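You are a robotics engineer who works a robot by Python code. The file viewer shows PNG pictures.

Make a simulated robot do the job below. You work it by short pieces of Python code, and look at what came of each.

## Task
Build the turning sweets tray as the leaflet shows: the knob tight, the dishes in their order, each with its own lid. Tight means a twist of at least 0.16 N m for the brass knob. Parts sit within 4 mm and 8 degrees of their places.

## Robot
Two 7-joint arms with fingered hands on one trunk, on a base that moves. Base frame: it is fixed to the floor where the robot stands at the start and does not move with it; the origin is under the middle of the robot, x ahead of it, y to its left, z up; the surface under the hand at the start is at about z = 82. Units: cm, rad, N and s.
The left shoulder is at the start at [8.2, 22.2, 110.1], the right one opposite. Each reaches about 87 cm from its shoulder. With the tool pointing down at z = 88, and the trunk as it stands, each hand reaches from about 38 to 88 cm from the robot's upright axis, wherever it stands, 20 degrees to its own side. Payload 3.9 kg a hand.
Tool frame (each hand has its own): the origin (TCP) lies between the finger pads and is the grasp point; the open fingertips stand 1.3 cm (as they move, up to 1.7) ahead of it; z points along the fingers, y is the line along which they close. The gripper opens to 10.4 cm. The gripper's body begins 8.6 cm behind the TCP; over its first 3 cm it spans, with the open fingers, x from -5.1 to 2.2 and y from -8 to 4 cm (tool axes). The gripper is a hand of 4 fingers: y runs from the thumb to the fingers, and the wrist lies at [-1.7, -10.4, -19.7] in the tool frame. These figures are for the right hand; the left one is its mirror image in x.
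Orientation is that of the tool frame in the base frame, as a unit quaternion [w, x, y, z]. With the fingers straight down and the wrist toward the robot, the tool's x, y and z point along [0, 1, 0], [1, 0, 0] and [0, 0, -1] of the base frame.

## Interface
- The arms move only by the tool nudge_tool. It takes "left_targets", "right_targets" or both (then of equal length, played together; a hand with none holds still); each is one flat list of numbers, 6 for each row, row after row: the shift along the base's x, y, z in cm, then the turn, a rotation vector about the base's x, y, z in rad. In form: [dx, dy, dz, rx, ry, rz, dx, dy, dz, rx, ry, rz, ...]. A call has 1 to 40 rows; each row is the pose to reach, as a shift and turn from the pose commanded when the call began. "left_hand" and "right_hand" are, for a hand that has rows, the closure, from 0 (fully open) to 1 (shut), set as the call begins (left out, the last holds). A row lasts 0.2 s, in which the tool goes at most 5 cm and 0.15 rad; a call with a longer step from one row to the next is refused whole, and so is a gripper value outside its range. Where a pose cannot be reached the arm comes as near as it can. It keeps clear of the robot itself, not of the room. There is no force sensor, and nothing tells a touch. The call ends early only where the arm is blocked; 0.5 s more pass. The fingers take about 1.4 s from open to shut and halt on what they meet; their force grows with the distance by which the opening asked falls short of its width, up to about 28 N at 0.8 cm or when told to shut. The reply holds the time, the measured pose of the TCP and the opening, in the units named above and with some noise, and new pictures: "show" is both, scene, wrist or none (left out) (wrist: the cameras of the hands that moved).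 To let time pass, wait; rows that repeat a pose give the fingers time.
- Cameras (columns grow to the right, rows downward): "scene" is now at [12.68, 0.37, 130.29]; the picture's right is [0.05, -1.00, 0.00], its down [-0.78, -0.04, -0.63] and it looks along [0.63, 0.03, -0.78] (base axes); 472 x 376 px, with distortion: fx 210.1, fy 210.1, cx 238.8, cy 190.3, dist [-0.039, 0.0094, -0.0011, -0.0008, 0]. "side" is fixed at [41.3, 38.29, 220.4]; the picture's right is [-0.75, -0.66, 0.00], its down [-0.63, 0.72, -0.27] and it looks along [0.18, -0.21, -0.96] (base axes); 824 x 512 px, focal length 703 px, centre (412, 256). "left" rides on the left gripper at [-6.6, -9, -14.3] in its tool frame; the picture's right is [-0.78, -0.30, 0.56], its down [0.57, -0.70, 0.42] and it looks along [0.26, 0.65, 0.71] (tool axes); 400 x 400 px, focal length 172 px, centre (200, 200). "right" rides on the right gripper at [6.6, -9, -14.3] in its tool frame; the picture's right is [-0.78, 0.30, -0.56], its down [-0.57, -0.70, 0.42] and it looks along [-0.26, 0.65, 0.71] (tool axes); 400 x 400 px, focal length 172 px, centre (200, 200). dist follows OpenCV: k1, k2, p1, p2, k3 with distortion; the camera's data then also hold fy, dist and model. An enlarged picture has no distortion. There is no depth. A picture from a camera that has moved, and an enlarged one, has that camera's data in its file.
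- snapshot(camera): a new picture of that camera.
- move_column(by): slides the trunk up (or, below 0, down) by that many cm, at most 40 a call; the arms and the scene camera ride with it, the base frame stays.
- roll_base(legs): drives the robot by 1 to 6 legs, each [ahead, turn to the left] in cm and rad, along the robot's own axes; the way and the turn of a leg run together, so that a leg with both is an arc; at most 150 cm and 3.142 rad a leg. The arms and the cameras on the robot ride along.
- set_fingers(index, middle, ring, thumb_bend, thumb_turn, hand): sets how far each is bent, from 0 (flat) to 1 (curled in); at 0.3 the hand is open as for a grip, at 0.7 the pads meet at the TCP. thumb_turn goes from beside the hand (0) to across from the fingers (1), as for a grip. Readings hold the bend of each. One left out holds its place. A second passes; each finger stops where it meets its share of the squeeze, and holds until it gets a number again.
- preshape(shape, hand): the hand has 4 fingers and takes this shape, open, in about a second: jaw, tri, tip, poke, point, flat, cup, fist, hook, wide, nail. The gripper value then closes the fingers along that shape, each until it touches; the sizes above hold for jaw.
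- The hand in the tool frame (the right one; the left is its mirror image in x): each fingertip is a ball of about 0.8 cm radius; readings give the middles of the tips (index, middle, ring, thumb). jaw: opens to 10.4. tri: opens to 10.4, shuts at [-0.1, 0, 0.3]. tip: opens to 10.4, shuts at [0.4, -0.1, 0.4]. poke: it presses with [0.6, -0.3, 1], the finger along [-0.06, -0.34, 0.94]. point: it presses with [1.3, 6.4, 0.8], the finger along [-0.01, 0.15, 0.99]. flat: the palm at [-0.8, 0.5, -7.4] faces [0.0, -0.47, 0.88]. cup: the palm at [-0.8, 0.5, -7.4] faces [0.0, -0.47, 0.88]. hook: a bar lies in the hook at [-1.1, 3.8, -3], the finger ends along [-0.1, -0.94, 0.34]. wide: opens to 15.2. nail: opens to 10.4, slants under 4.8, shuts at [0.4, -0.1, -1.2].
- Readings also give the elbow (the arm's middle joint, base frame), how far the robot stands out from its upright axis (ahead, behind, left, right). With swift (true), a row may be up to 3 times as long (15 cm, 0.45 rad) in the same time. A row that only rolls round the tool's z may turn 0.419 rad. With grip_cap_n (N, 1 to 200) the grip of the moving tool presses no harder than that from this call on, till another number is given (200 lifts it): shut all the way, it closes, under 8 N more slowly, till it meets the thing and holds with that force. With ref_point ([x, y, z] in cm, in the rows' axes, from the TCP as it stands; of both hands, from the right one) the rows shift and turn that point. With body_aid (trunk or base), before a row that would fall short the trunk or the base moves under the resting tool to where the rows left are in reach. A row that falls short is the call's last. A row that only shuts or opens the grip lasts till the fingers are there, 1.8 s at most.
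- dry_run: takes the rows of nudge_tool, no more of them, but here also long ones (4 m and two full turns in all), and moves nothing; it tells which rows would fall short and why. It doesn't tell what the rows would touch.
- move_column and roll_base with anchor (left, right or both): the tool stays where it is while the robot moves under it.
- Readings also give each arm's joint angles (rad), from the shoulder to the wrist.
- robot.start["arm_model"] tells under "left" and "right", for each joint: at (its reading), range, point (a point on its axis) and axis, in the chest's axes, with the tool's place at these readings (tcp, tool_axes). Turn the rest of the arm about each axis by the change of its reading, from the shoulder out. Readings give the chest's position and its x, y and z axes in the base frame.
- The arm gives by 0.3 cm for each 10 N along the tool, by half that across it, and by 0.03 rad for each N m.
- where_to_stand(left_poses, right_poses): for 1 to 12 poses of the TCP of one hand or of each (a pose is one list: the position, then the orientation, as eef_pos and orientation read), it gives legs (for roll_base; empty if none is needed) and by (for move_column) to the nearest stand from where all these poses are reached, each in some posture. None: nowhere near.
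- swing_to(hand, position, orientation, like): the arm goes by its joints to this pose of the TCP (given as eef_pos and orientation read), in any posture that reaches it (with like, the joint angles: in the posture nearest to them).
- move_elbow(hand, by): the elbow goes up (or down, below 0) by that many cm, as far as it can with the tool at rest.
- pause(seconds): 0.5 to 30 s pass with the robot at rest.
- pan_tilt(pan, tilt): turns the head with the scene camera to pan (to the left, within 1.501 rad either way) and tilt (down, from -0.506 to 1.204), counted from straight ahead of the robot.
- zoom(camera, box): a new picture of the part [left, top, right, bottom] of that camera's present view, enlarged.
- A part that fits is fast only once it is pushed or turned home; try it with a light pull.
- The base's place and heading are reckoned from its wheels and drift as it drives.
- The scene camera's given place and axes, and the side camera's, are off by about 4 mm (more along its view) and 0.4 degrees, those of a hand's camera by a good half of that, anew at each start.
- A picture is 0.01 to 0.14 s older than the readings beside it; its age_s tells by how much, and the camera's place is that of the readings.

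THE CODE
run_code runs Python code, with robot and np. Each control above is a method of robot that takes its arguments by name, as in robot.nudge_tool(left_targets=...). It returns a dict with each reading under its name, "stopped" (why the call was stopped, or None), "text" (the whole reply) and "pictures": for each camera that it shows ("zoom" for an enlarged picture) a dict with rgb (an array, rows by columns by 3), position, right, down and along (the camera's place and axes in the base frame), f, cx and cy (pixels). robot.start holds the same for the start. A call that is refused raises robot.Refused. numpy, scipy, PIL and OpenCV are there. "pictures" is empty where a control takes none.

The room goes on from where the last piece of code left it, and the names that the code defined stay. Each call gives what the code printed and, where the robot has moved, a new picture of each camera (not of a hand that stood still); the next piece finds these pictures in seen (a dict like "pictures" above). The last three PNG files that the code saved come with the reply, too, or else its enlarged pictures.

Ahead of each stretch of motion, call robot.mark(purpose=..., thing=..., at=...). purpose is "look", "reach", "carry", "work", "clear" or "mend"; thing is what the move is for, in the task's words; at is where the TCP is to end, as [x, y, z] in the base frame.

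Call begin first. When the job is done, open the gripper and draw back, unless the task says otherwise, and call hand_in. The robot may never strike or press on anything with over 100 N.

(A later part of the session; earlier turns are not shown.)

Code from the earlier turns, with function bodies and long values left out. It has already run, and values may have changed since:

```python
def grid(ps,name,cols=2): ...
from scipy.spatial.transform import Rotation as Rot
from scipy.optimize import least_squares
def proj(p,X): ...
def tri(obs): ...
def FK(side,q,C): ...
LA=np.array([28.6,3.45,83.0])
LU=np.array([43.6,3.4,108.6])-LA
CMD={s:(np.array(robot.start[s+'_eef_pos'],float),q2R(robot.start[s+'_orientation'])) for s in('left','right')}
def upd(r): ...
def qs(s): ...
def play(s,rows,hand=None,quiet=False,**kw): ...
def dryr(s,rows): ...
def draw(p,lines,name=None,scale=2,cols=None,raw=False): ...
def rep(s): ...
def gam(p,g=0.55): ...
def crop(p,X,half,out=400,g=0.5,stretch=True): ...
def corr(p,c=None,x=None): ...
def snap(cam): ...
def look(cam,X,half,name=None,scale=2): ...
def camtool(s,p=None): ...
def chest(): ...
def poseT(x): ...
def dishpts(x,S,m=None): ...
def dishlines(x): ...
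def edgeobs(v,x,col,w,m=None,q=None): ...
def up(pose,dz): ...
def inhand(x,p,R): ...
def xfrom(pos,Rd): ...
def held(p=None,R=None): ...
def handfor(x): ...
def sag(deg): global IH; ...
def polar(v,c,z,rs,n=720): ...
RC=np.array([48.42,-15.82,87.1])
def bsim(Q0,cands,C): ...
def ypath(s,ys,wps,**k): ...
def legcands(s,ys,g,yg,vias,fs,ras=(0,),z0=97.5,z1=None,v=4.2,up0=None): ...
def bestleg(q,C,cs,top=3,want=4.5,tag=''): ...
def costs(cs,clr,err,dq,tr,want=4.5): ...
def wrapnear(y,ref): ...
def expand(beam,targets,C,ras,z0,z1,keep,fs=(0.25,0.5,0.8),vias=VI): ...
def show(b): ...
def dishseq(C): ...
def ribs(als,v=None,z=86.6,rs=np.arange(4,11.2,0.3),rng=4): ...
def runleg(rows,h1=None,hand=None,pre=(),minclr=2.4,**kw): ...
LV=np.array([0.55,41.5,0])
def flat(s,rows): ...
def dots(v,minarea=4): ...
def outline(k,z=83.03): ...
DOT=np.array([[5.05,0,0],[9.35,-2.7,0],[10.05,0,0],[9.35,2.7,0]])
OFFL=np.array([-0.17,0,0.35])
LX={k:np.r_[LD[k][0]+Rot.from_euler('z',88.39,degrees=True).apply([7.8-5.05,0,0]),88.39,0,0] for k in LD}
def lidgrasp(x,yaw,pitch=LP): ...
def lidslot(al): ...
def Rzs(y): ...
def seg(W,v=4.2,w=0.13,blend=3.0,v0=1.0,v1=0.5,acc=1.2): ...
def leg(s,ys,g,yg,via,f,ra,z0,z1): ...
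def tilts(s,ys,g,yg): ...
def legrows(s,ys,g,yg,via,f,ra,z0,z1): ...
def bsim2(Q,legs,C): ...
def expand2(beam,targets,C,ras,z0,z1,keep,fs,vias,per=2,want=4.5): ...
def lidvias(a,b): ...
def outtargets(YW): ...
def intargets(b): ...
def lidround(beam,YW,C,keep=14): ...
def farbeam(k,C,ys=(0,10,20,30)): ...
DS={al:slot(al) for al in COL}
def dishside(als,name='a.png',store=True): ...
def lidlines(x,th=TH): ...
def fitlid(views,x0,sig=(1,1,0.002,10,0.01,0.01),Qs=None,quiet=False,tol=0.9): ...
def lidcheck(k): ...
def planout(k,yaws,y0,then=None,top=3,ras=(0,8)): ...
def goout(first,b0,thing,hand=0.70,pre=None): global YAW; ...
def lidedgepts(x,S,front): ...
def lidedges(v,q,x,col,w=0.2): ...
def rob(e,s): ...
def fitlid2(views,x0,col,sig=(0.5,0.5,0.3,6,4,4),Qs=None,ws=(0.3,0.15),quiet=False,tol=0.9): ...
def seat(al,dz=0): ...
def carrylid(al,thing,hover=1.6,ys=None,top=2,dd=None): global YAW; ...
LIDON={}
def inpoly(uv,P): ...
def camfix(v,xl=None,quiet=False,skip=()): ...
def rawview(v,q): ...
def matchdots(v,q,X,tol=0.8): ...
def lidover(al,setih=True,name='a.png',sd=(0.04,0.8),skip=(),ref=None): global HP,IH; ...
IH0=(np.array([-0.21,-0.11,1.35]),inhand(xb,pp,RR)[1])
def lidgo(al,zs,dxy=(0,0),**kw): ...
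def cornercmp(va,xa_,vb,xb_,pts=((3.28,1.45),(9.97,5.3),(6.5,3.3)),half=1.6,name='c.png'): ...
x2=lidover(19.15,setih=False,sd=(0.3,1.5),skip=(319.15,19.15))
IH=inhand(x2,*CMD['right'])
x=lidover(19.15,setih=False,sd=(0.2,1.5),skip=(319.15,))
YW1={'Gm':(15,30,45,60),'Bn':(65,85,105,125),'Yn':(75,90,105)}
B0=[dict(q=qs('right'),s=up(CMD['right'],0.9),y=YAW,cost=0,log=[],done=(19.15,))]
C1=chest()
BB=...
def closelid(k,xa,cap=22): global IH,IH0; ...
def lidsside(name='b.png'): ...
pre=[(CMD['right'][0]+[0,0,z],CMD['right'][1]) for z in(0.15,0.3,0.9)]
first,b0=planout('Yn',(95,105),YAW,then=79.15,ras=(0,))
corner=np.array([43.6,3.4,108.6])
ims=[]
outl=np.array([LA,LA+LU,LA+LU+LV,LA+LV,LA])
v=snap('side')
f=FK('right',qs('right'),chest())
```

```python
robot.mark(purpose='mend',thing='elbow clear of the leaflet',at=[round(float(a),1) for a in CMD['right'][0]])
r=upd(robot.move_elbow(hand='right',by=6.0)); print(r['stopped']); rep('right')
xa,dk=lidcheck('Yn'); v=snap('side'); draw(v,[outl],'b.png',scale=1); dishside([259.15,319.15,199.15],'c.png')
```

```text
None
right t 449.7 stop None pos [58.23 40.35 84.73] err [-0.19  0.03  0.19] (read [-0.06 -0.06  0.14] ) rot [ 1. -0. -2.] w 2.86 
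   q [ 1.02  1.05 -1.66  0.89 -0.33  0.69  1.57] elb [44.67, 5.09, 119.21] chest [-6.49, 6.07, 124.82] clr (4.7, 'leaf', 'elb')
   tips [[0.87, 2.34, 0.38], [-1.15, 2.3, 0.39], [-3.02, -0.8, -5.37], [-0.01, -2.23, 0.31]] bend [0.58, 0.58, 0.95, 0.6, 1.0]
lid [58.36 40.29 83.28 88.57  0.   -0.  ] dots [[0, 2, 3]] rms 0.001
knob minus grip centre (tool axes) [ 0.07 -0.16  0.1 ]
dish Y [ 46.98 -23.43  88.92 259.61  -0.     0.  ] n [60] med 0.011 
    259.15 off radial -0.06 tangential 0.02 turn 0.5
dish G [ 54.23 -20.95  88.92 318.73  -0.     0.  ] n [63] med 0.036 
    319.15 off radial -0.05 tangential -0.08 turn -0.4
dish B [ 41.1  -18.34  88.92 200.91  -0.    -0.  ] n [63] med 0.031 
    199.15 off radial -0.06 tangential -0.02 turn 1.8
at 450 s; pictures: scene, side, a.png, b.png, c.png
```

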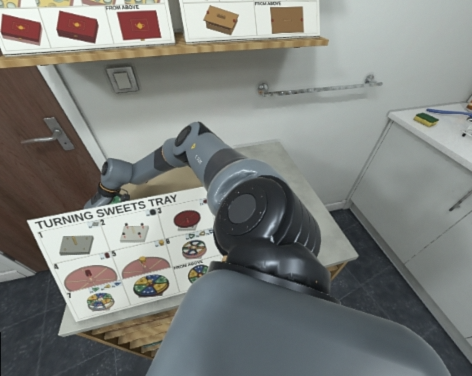

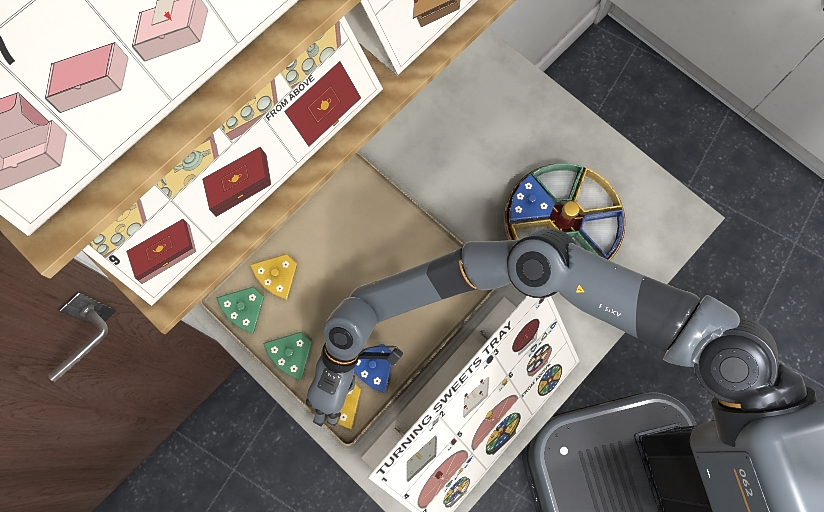

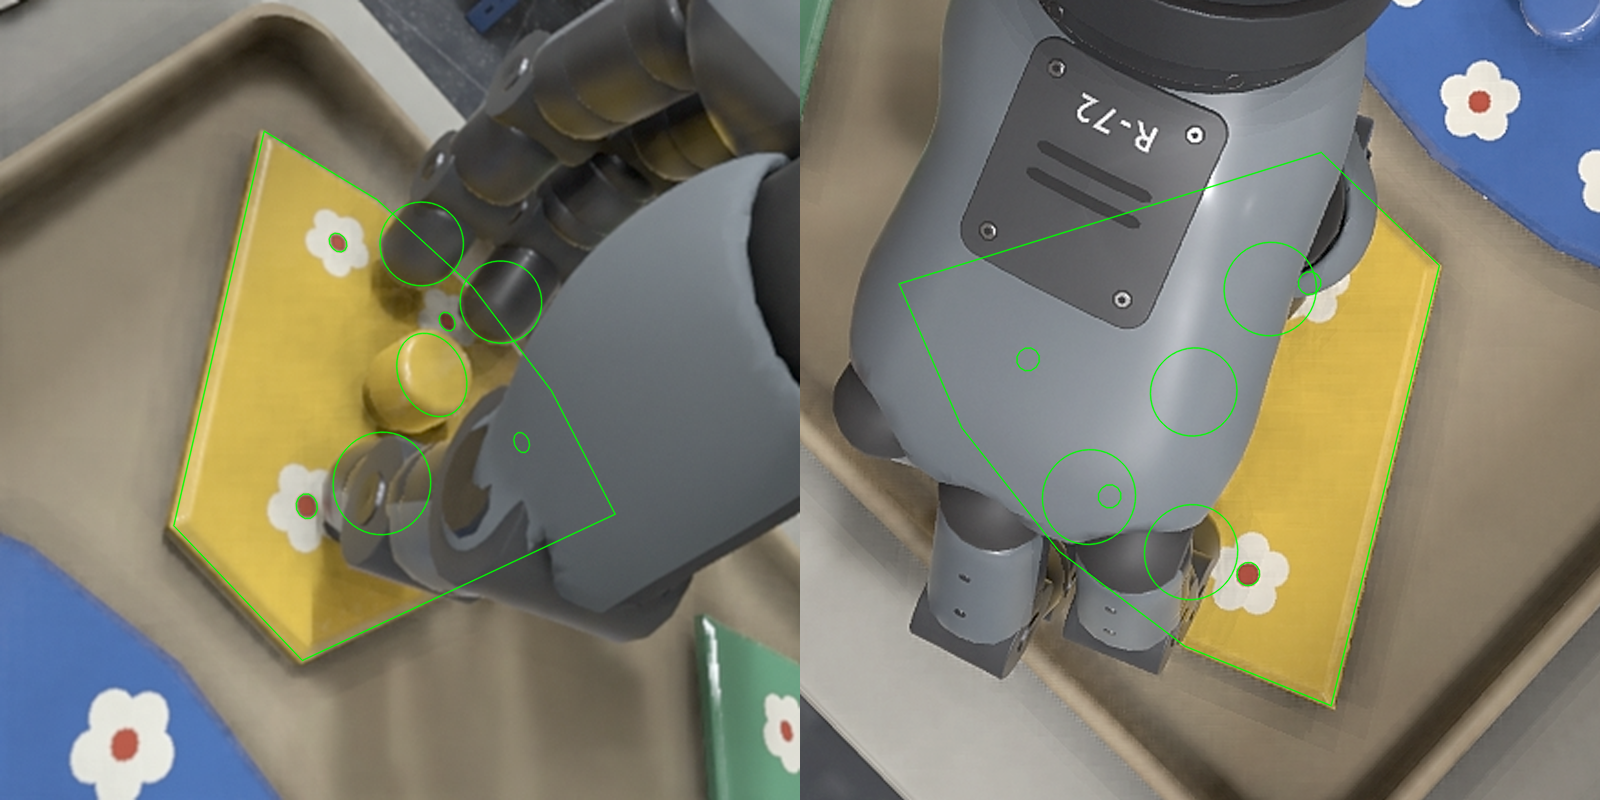

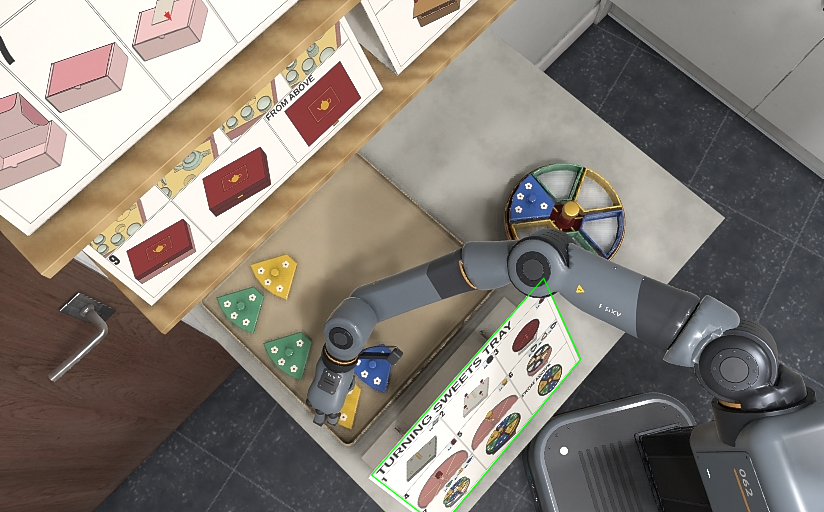

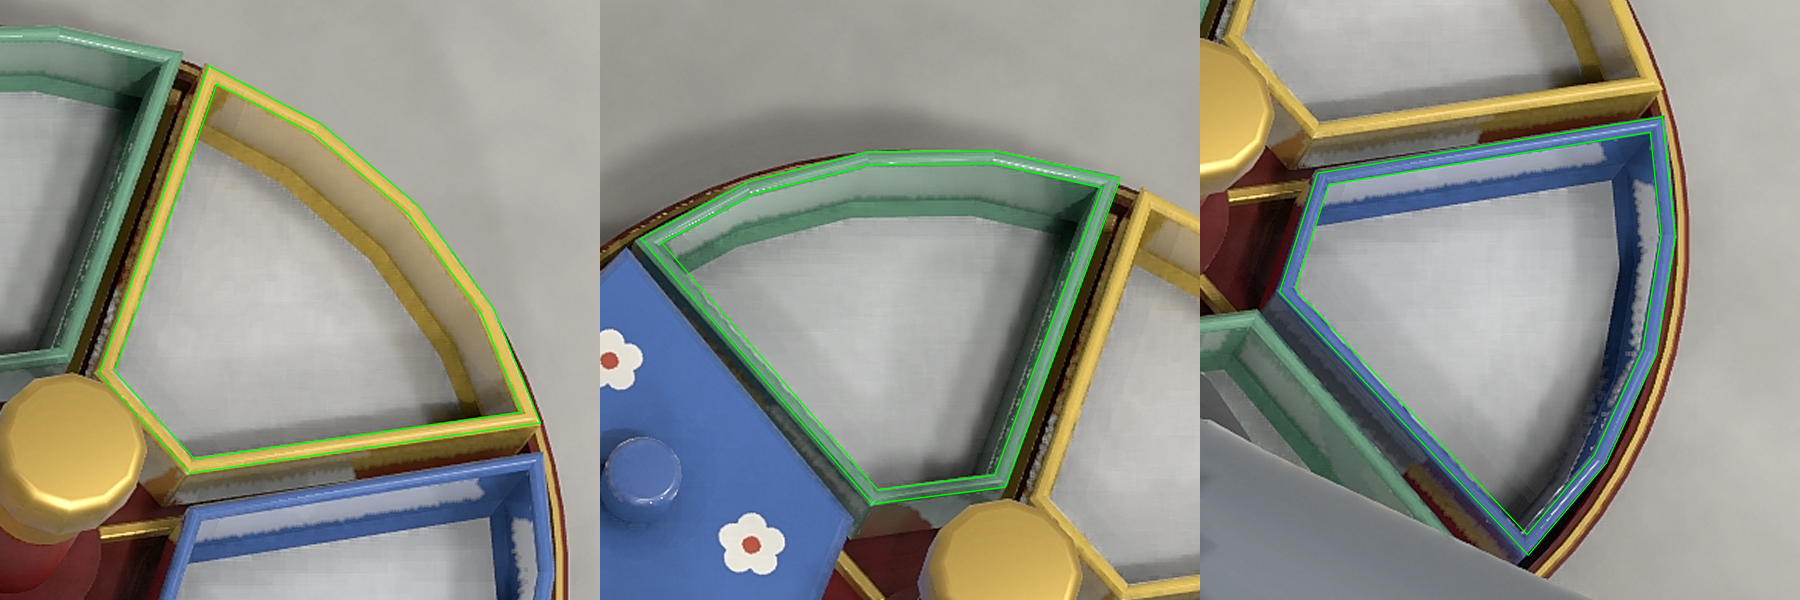

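```python
xb=closelid('Yn',xa)
carrylid(79.15,'yellow lid')
x=lidover(79.15)
```

```text
right t 451.2 stop None pos [58.15 40.45 84.61] err [-0.27  0.13  0.06] (read [-0.11 -0.04  0.1 ] ) rot [ 1. -0. -3.] w 0.14 
   q [ 1.02  1.05 -1.66  0.9  -0.33  0.69  1.58] elb [44.67, 5.09, 119.21] chest [-6.47, 6.03, 124.83] clr (4.7, 'leaf', 'elb')
   tips [[0.74, 0.87, 0.55], [-1.13, 0.99, 0.43], [-2.95, -0.7, -5.69], [-0.15, -1.22, 0.27]] bend [0.67, 0.69, 0.97, 0.69, 1.0]
lid [58.32 40.43 83.35 88.42 -0.7  -0.92] dots [[0, 3]] rms 0.014 edges [34] med 0.022
moved by [-0.04  0.14  0.07 -0.15 -0.7  -0.92] in hand [-0.16 -0.12  1.25]
cost 1.2
    79.15 95 ((64, 10, 96), 0.15, 0) 20 clr 5.4 err 0.02 dq 0.14
20 {'clr': 5.4, 'k': 0, 'what': ('leaf', 'elb'), 'err': 0.02, 'dq': 0.14, 'elb': [33.0, -19.0, 140.0]} [ 0.56  2.28 -1.98  1.92  0.37  0.85  0.51] every row is in reach right fingertips a
right t 455.6 stop None pos [49.56 -8.33 92.13] err [-0.27 -0.02  0.05] (read [-0.13  0.01 -0.02] ) rot [-1. -2.  2.] w 0.07 
   q [ 0.74  2.3  -2.12  1.9   0.27  0.84  0.57] elb [31.78, -19.88, 139.38] chest [-6.32, 6.15, 124.99] clr (11.3, 'leaf', 'fing')
   tips [[0.73, 0.84, 0.5], [-1.13, 0.99, 0.43], [-3.01, -0.41, -6.4], [-0.15, -1.22, 0.27]] bend [0.68, 0.69, 1.0, 0.69, 1.0]
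rims 66 med 0.092 | lids on 3 rms 0.027 | hand dots [0, 3] 0.017 | side dots [1, 3] 0.015
hand vs cmd [-0.05  0.05 -0.38] slip in hand [-0.06  0.05  0.09 -0.21 -0.37 -0.86] 
LID MINUS SEAT [ 0.02  0.12  1.14  0.9   0.09 -0.63]
at 456 s; pictures: scene, right, side, a.png
```

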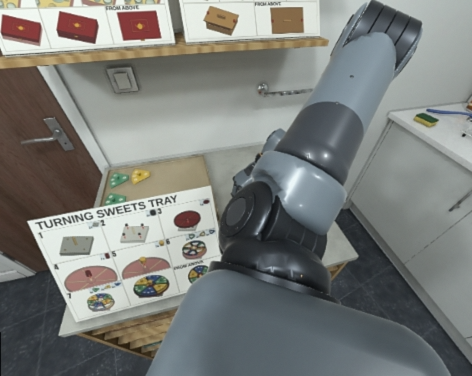

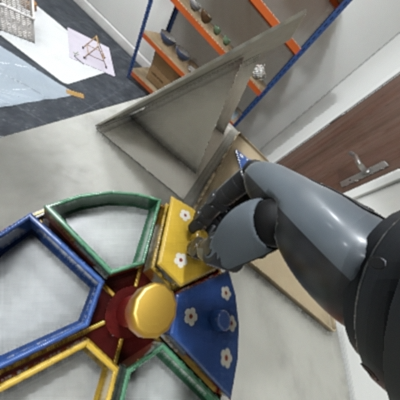

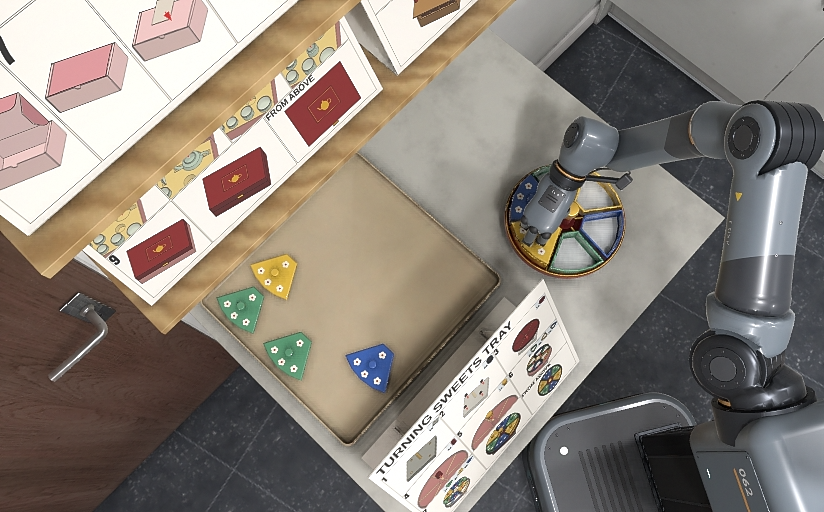

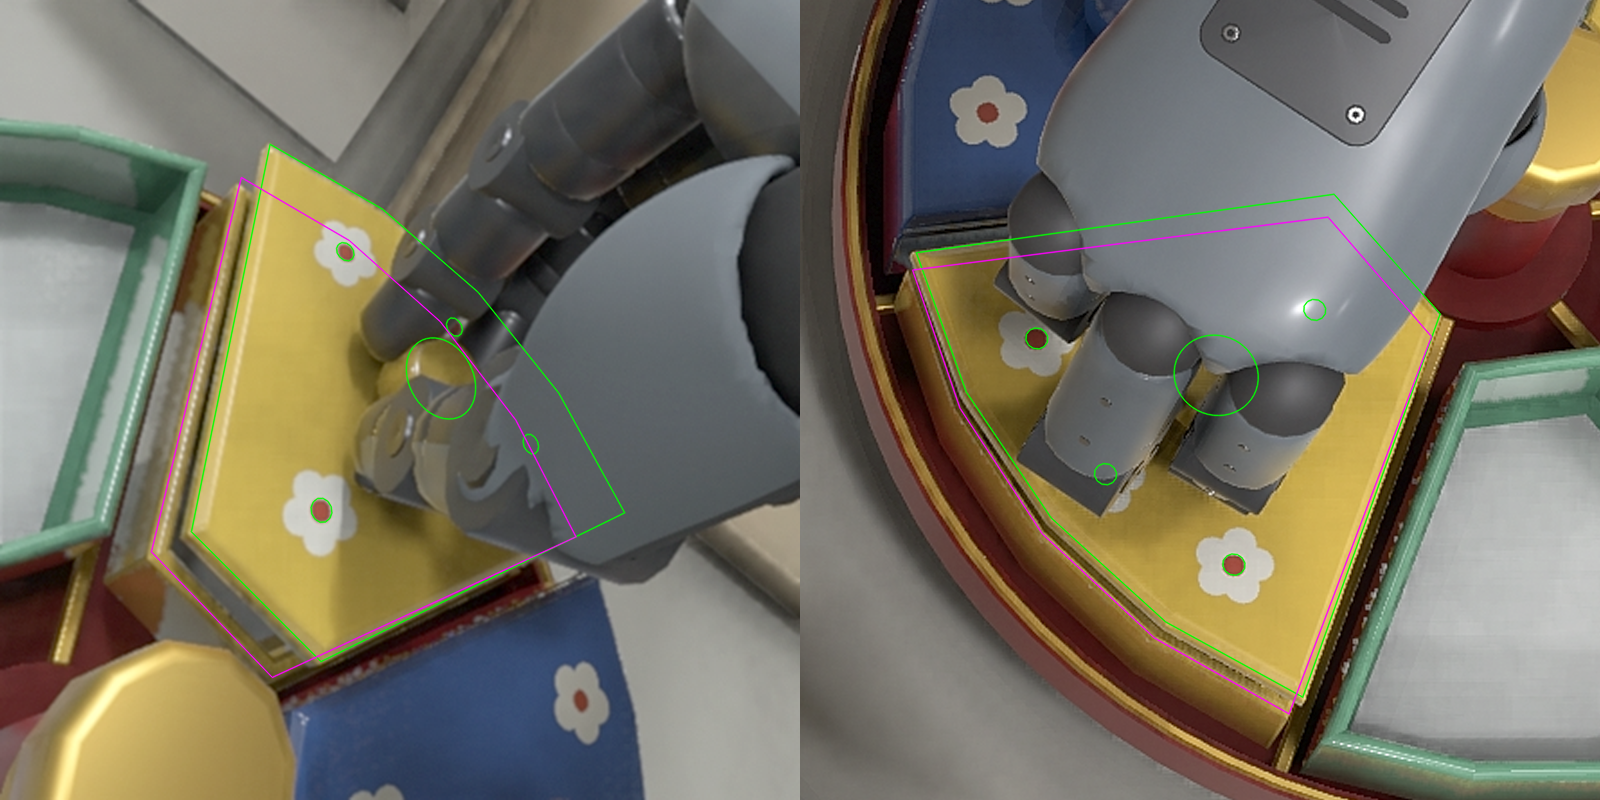

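```python
x0=held(*camtool('right')); vw=look('right',np.r_[RC[:2],89],13); print(vw['f'],vw['rgb'].shape)
ims=[]
for use in (False,True):
    L_=dict(LIDON)
    sk=() if use else (19.15,)
    qw,p,R=camfix(vw,x0,skip=sk); ims.append(draw(rawview(gam(vw,.75),qw),[dishlines(DS[a])[0] for a in DS if a not in LIDON]+lidlines(LIDON[19.15]),scale=2,raw=True))
    I,U,sc=matchdots(vw,qw,poseT(LIDON[19.15])[0](DOT)); vs_=look('side',LIDON[19.15][:3],7.5); I2,U2,_=matchdots(vs_,corr(vs_),poseT(LIDON[19.15])[0](DOT))
    for j,u in zip(I,U):
        if j in I2: print(j,tri([(qw,*u),(corr(vs_),*U2[list(I2).index(j)])]))
grid(ims,'a.png',2)
```

```text
220.3 (400, 400, 3)
camfix edges 124 med 0.048 dots 0 rms 0.000 shift [-0.02 -0.05 -0.04] vs cmd [-0.29 -0.06  0.01]
1 (array([ 58.05, -15.58,  89.25]), array([0.01, 0.01]))
camfix edges 122 med 0.046 dots 2 rms 0.021 shift [-0.02 -0.04 -0.06] vs cmd [-0.29 -0.06 -0.02]
1 (array([ 58.04, -15.58,  89.24]), array([0., 0.]))
at 456 s; pictures: a.png
```

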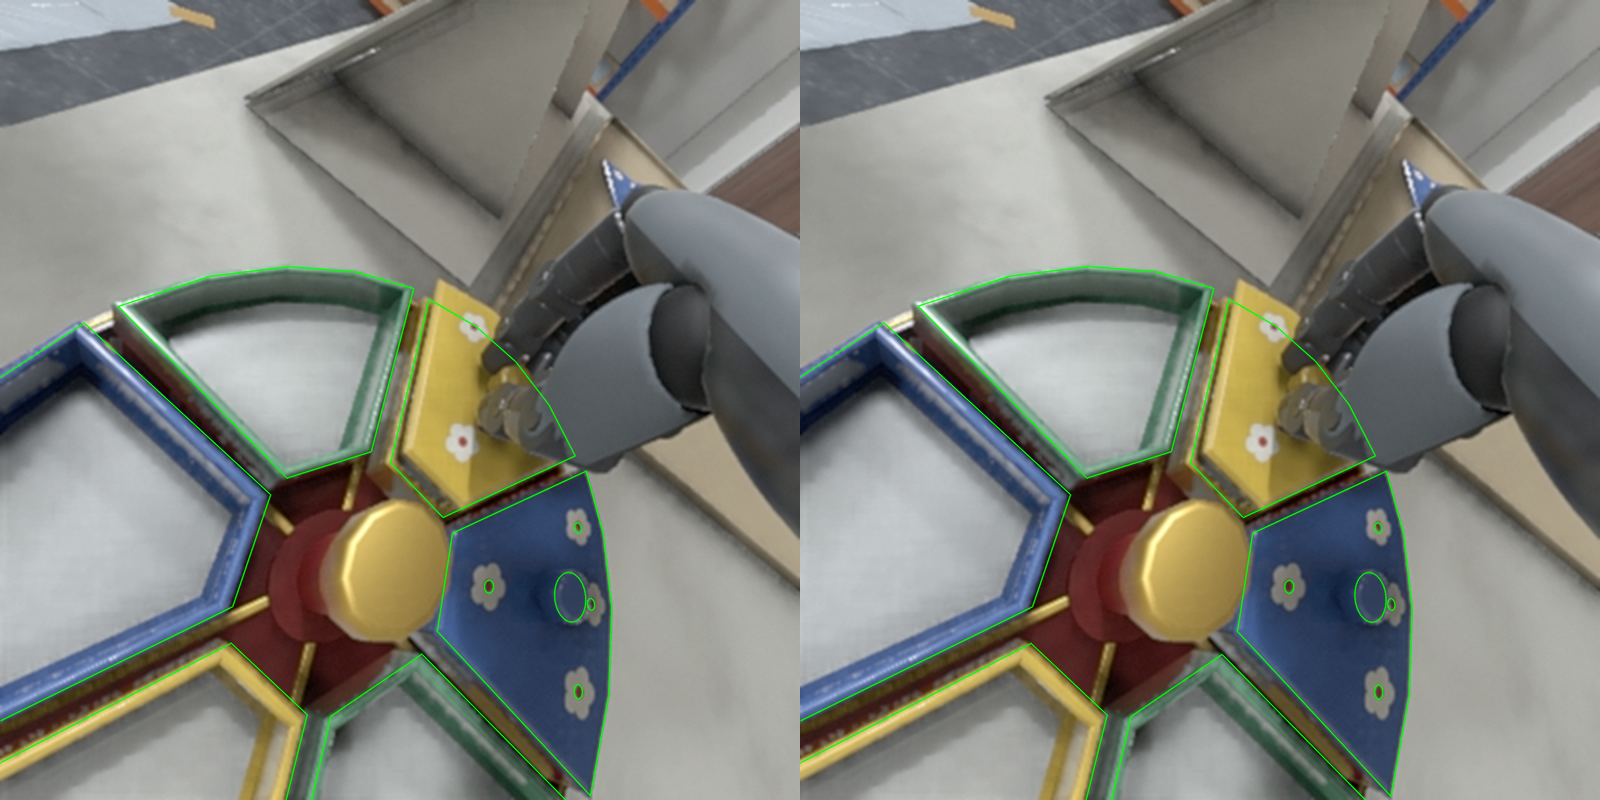

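```python
def lidover(al,setih=True,name='a.png',sd=(0.1,1.2),skip=()):
    global IH,HP
    def heldx(p,R,dl=np.zeros(6)):
        Q=Rot.from_rotvec(np.radians(dl[3:])); return xfrom(p+R.apply(OFFL+dl[:3]+Q.apply(IH0[0]-OFFL)),R*Q*IH0[1])
    x0=heldx(*camtool('right')); vw=look('right',np.r_[(x0[:2]+RC[:2])/2,89],13); qw,p,R=camfix(vw,x0,skip=skip); HP=(p,R)
    vr=look('right',x0[:3],7.5); p1,R1=camtool('right',vr); q1=corr(vr); vs_=look('side',x0[:3],7.5); qs_=corr(vs_); dR=R*R1.inv()
    def unpack(y):
        pp=p+y[:3]; qr=dict(q1); qr.update(position=pp+dR.apply(q1['position']-p1),**{k:dR.apply(q1[k]) for k in('right','down','along')}); return qr,heldx(pp,R,y[3:])
    y=np.zeros(9); sig=np.r_[[0.05]*3,[sd[0]]*3,[sd[1]]*3]; qr,x=unpack(y); Xd=poseT(x)[0](DOT); Mr=matchdots(vr,qr,Xd,0.7); Ms=matchdots(vs_,qs_,Xd,0.8)
    def res(y,full=False):
        qr,x=unpack(y); Xd=poseT(x)[0](DOT); f=lambda q,m:((proj(q,Xd[m[0]])-m[1])/m[2][:,None]).ravel() if len(m[0]) else np.zeros(1); dr,ds=f(qr,Mr),f(qs_,Ms)
        return (dr,ds) if full else np.r_[dr/0.025,ds/0.02,y/sig]
    y=least_squares(res,y,x_scale=sig).x; dr,ds=res(y,True); qr,x=unpack(y); rms=lambda a:np.sqrt(np.mean(a**2)); dd=x-seat(al); dd[3]=(dd[3]+180)%360-180
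    print('hand dots %s %.3f | side dots %s %.3f'%(Mr[0].tolist(),rms(dr),Ms[0].tolist(),rms(ds)),'hand shift',y[:3].round(2),'slip in hand',y[3:].round(2),'\nLID MINUS SEAT',dd.round(2))
    if setih: IH=inhand(x,*CMD['right'])
    cols=[(0,255,0)]*6+[(255,0,255)]
    grid([draw(rawview(gam(vr,.7),qr),lidlines(x)+dishlines(DS[al])[:1],scale=2,raw=True,cols=cols),draw(crop(vs_,x[:3],7.2,800,.8,False),lidlines(x)+dishlines(DS[al])[:1],scale=1,cols=cols)],name,2); return x
x=lidover(79.15)
```

```text
camfix edges 122 med 0.038 dots 2 rms 0.021 shift [-0.   -0.04 -0.05] vs cmd [-0.27 -0.06 -0.  ]
hand dots [0, 3] 0.014 | side dots [1, 3] 0.009 hand shift [ 0.12  0.09 -0.02] slip in hand [-0.14  0.13  0.26 -0.84 -0.46 -0.77] 
LID MINUS SEAT [-0.01  0.2   1.32  0.84  0.85 -0.49]
at 456 s; pictures: a.png
```

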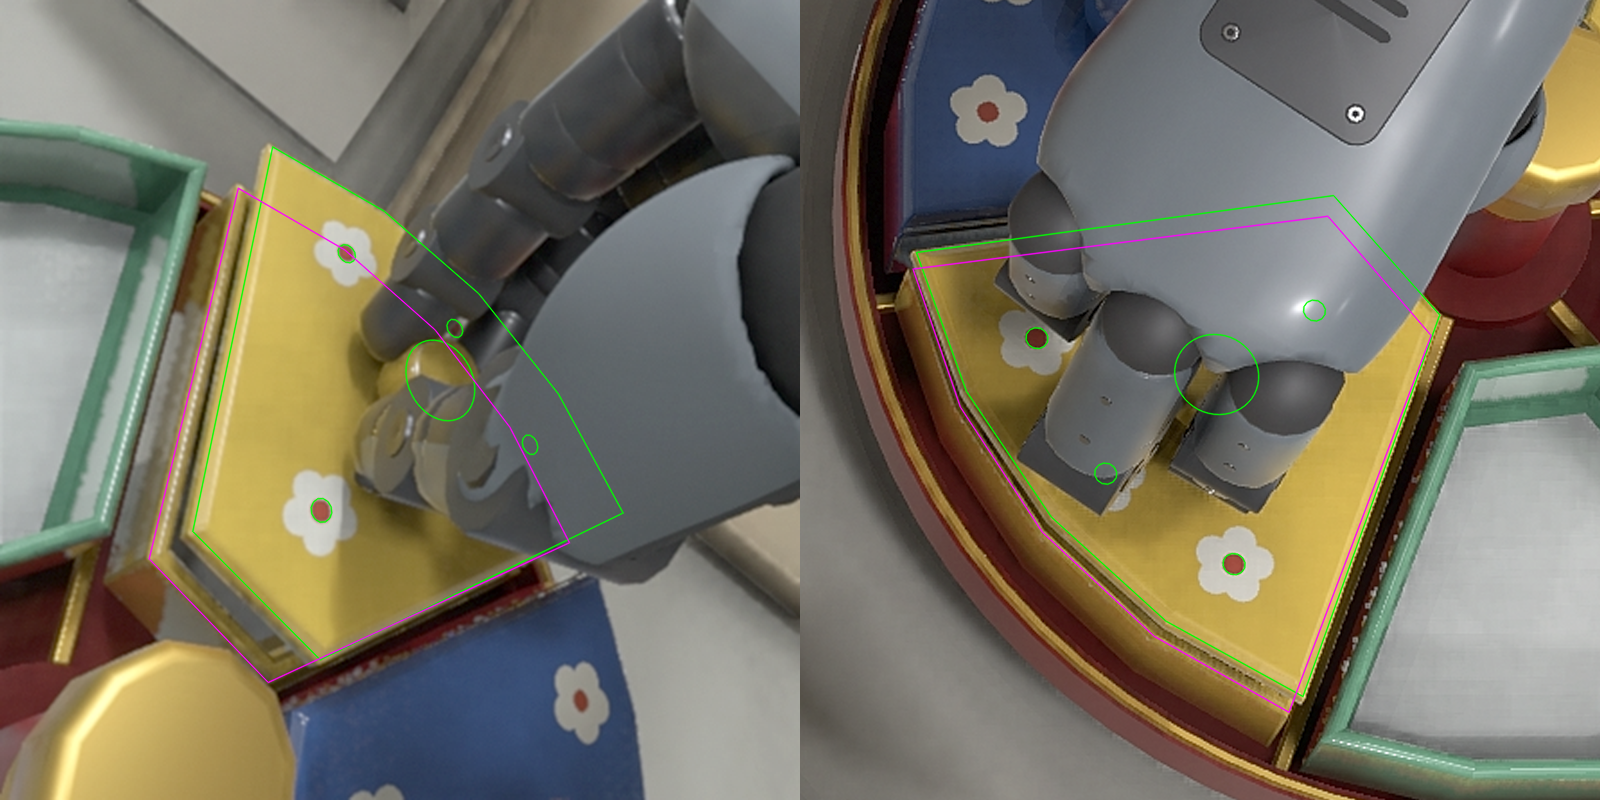

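```python
p,R=HP; vr=look('right',x[:3],7.5); p1,R1=camtool('right',vr); q1=corr(vr); dR=R*R1.inv(); qr=dict(q1); qr.update(position=p+dR.apply(q1['position']-p1),**{k:dR.apply(q1[k]) for k in('right','down','along')})
vs_=look('side',x[:3],7.5); qs_=corr(vs_); Xd=poseT(x)[0](DOT); Mr=matchdots(vr,qr,Xd); Ms=matchdots(vs_,qs_,Xd)
print('dot3',tri([(qr,*Mr[1][list(Mr[0]).index(3)]),(qs_,*Ms[1][list(Ms[0]).index(3)])]),Xd[3],'seat',poseT(seat(79.15))[0](DOT)[3])
xf=fitlid([vr,vs_],x,sig=(1,1,1,10,10,10),Qs=[qr,qs_]); print((xf-seat(79.15)).round(2))
xh=fitlid2([vr],x,'Y',sig=(1,1,1,10,10,10),Qs=[qr]); print('hand only',(xh-seat(79.15)).round(2), inhand(xh,p,R)[0],IH0[0])
xs=fitlid([vs_],x,sig=(1,1,0.001,10,0.01,0.01)); print('side only',(xs-seat(79.15)).round(2))
# the dish as the hand camera sees it
o=edgeobs(vr,DS[79.15],'Y',0.25,q=qr); m=inpoly(o['uv'],proj(qr,lidlines(x)[0]))/o['sc']<-0.2; e=((proj(qr,dishpts(DS[79.15],o['S'])[0])-o['uv'])*o['n']).sum(1)/o['sc']; print(np.c_[o['S'][m],e[m]].round(2))
grid([draw(rawview(gam(vr,.7),qr),dishlines(DS[79.15])[:2]+dishlines(DS[139.15])[:2]+lidlines(LIDON[19.15])+lidlines(xf),scale=3,raw=True)],'a.png',1)
```

```text
dot3 (array([47.54, -6.15, 90.47]), array([0.06, 0.06])) [47.59 -6.14 90.55] seat [47.63 -6.3  89.22]
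lid [49.95 -8.12 90.45 79.68  4.48 -2.3 ] dots [[0, 3], [1, 3]] rms 0.041
[-0.03  0.23  1.23  1.    4.48 -2.3 ]
lid [49.64 -8.66 91.2  77.97 -2.24 -2.44] dots [[0, 3]] rms 0.008 edges [34] med 0.025
hand only [-0.33 -0.31  1.98 -0.71 -2.24 -2.44] [-0.07 -0.35  0.86] [-0.16 -0.12  1.25]
lid [49.97 -8.14 90.54 79.59  0.85 -0.49] dots [[1, 3]] rms 0.002
side only [ 0.    0.21  1.32  0.9   0.85 -0.49]
[[ 0.    0.06  0.    0.   -0.17]
 [ 0.    0.12  0.    0.   -0.18]
 [ 0.    0.55  0.    0.   -0.18]
 [ 0.    0.77  0.    0.   -0.16]
 [ 5.    0.06  0.    1.    0.05]
 [ 5.    0.12  0.    1.    0.07]
 [ 5.    0.23  0.    1.    0.05]
 [ 5.    0.28  0.    1.    0.05]
 [ 5.    0.34  0.    1.    0.05]
 [ 5.    0.39  0.    1.    0.05]
 [ 5.    0.45  0.    1.    0.04]
 [ 5.    0.55  0.    1.    0.04]
 [ 5.    0.72  0.    1.    0.03]
 [ 5.    0.77  0.    1.    0.09]
 [ 5.    0.88  0.    1.    0.11]
 [ 5.    0.94  0.    1.    0.11]
 [ 6.    0.17  0.    1.    0.09]
 [ 6.    0.3   0.    1.    0.07]
 [ 6.    0.43  0.    1.    0.08]
 [ 6.    0.57  0.    1.    0.07]
 [ 6.    0.7   0.    1.    0.06]
 [ 6.    0.83  0.    1.    0.04]]
at 456 s; pictures: a.png
```

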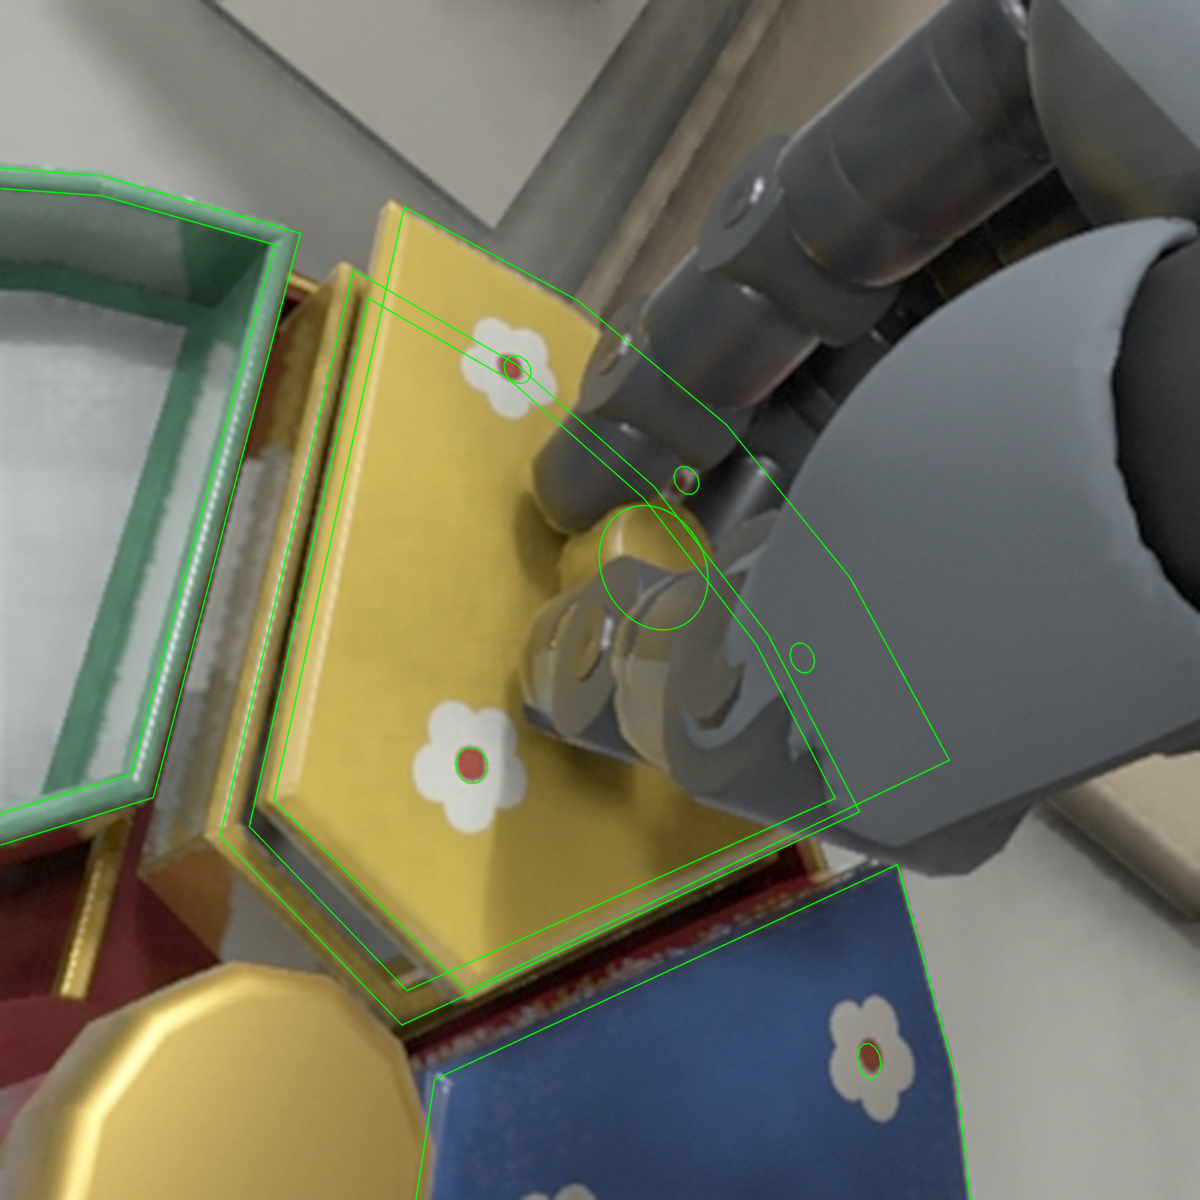

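```python
def seatlid(al,thing,drag=(0,0),entry=(0,0),press=0.6):
    robot.mark(purpose='work',thing=thing,at=[round(float(a),1) for a in handfor(seat(al))[0]]); d=np.array(drag,float); e=np.array(entry,float)
    zs=[(0.85,e),(0.5,e),(0.25,e),(0.05,e),(-0.1,e+(d-e)*0.6),(-0.25,d),(-press,d),(-press,d),(-0.25,d)]
    rows=[handfor(seat(al,z)+np.r_[o,0,0,0,0]) for z,o in zs]; t=dryr('right',rows); assert t.startswith('every'),t; play('right',rows)
    x=lidover(al,setih=False,sd=(0.2,1.5)); d=x-lidslot(al); e=Rot.from_euler('z',-al,degrees=True).apply(np.r_[d[:2],0]); print('vs ideal: radial %.2f tangential %.2f'%(e[0],e[1])); return x
x=seatlid(79.15,'yellow lid',drag=(-0.12,0.24),entry=(-0.02,0.03))
T=poseT(x)[0]; grid([draw(gam(look(c,T([a,b,-0.5]),1.8),.6),[],scale=1+(c=='right')) for c,a,b in(('right',3.28,1.45),('right',9.97,5.3),('side',9.97,5.3),('side',9.97,-5.3))],'c.png',2)
```

```text
right t 457.7 stop None pos [49.54 -8.25 90.83] err [-0.19 -0.    0.32] (read [-0.02 -0.22  0.35] ) rot [-5.  1. -2.] w 0.06 
   q [ 0.78  2.27 -2.16  1.89  0.26  0.81  0.59] elb [32.28, -20.2, 138.67] chest [-6.38, 6.03, 125.02] clr (11.7, 'leaf', 'fing')
   tips [[0.66, 0.78, 0.51], [-1.11, 0.9, 0.35], [-3.01, -0.41, -6.4], [-0.15, -1.22, 0.27]] bend [0.68, 0.69, 1.0, 0.69, 1.0]
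camfix edges 114 med 0.032 dots 2 rms 0.013 shift [-0.04 -0.15  0.  ] vs cmd [-0.23 -0.15  0.32]
hand dots [0, 3] 0.018 | side dots [1, 3] 0.006 hand shift [ 0.1   0.03 -0.  ] slip in hand [-0.18  0.16  0.33 -1.25 -0.43 -1.02] 
LID MINUS SEAT [-0.06  0.12  0.02 -0.    0.18  0.16]
vs ideal: radial -0.06 tangential -0.03
at 458 s; pictures: scene, right, side, a.png, c.png
```

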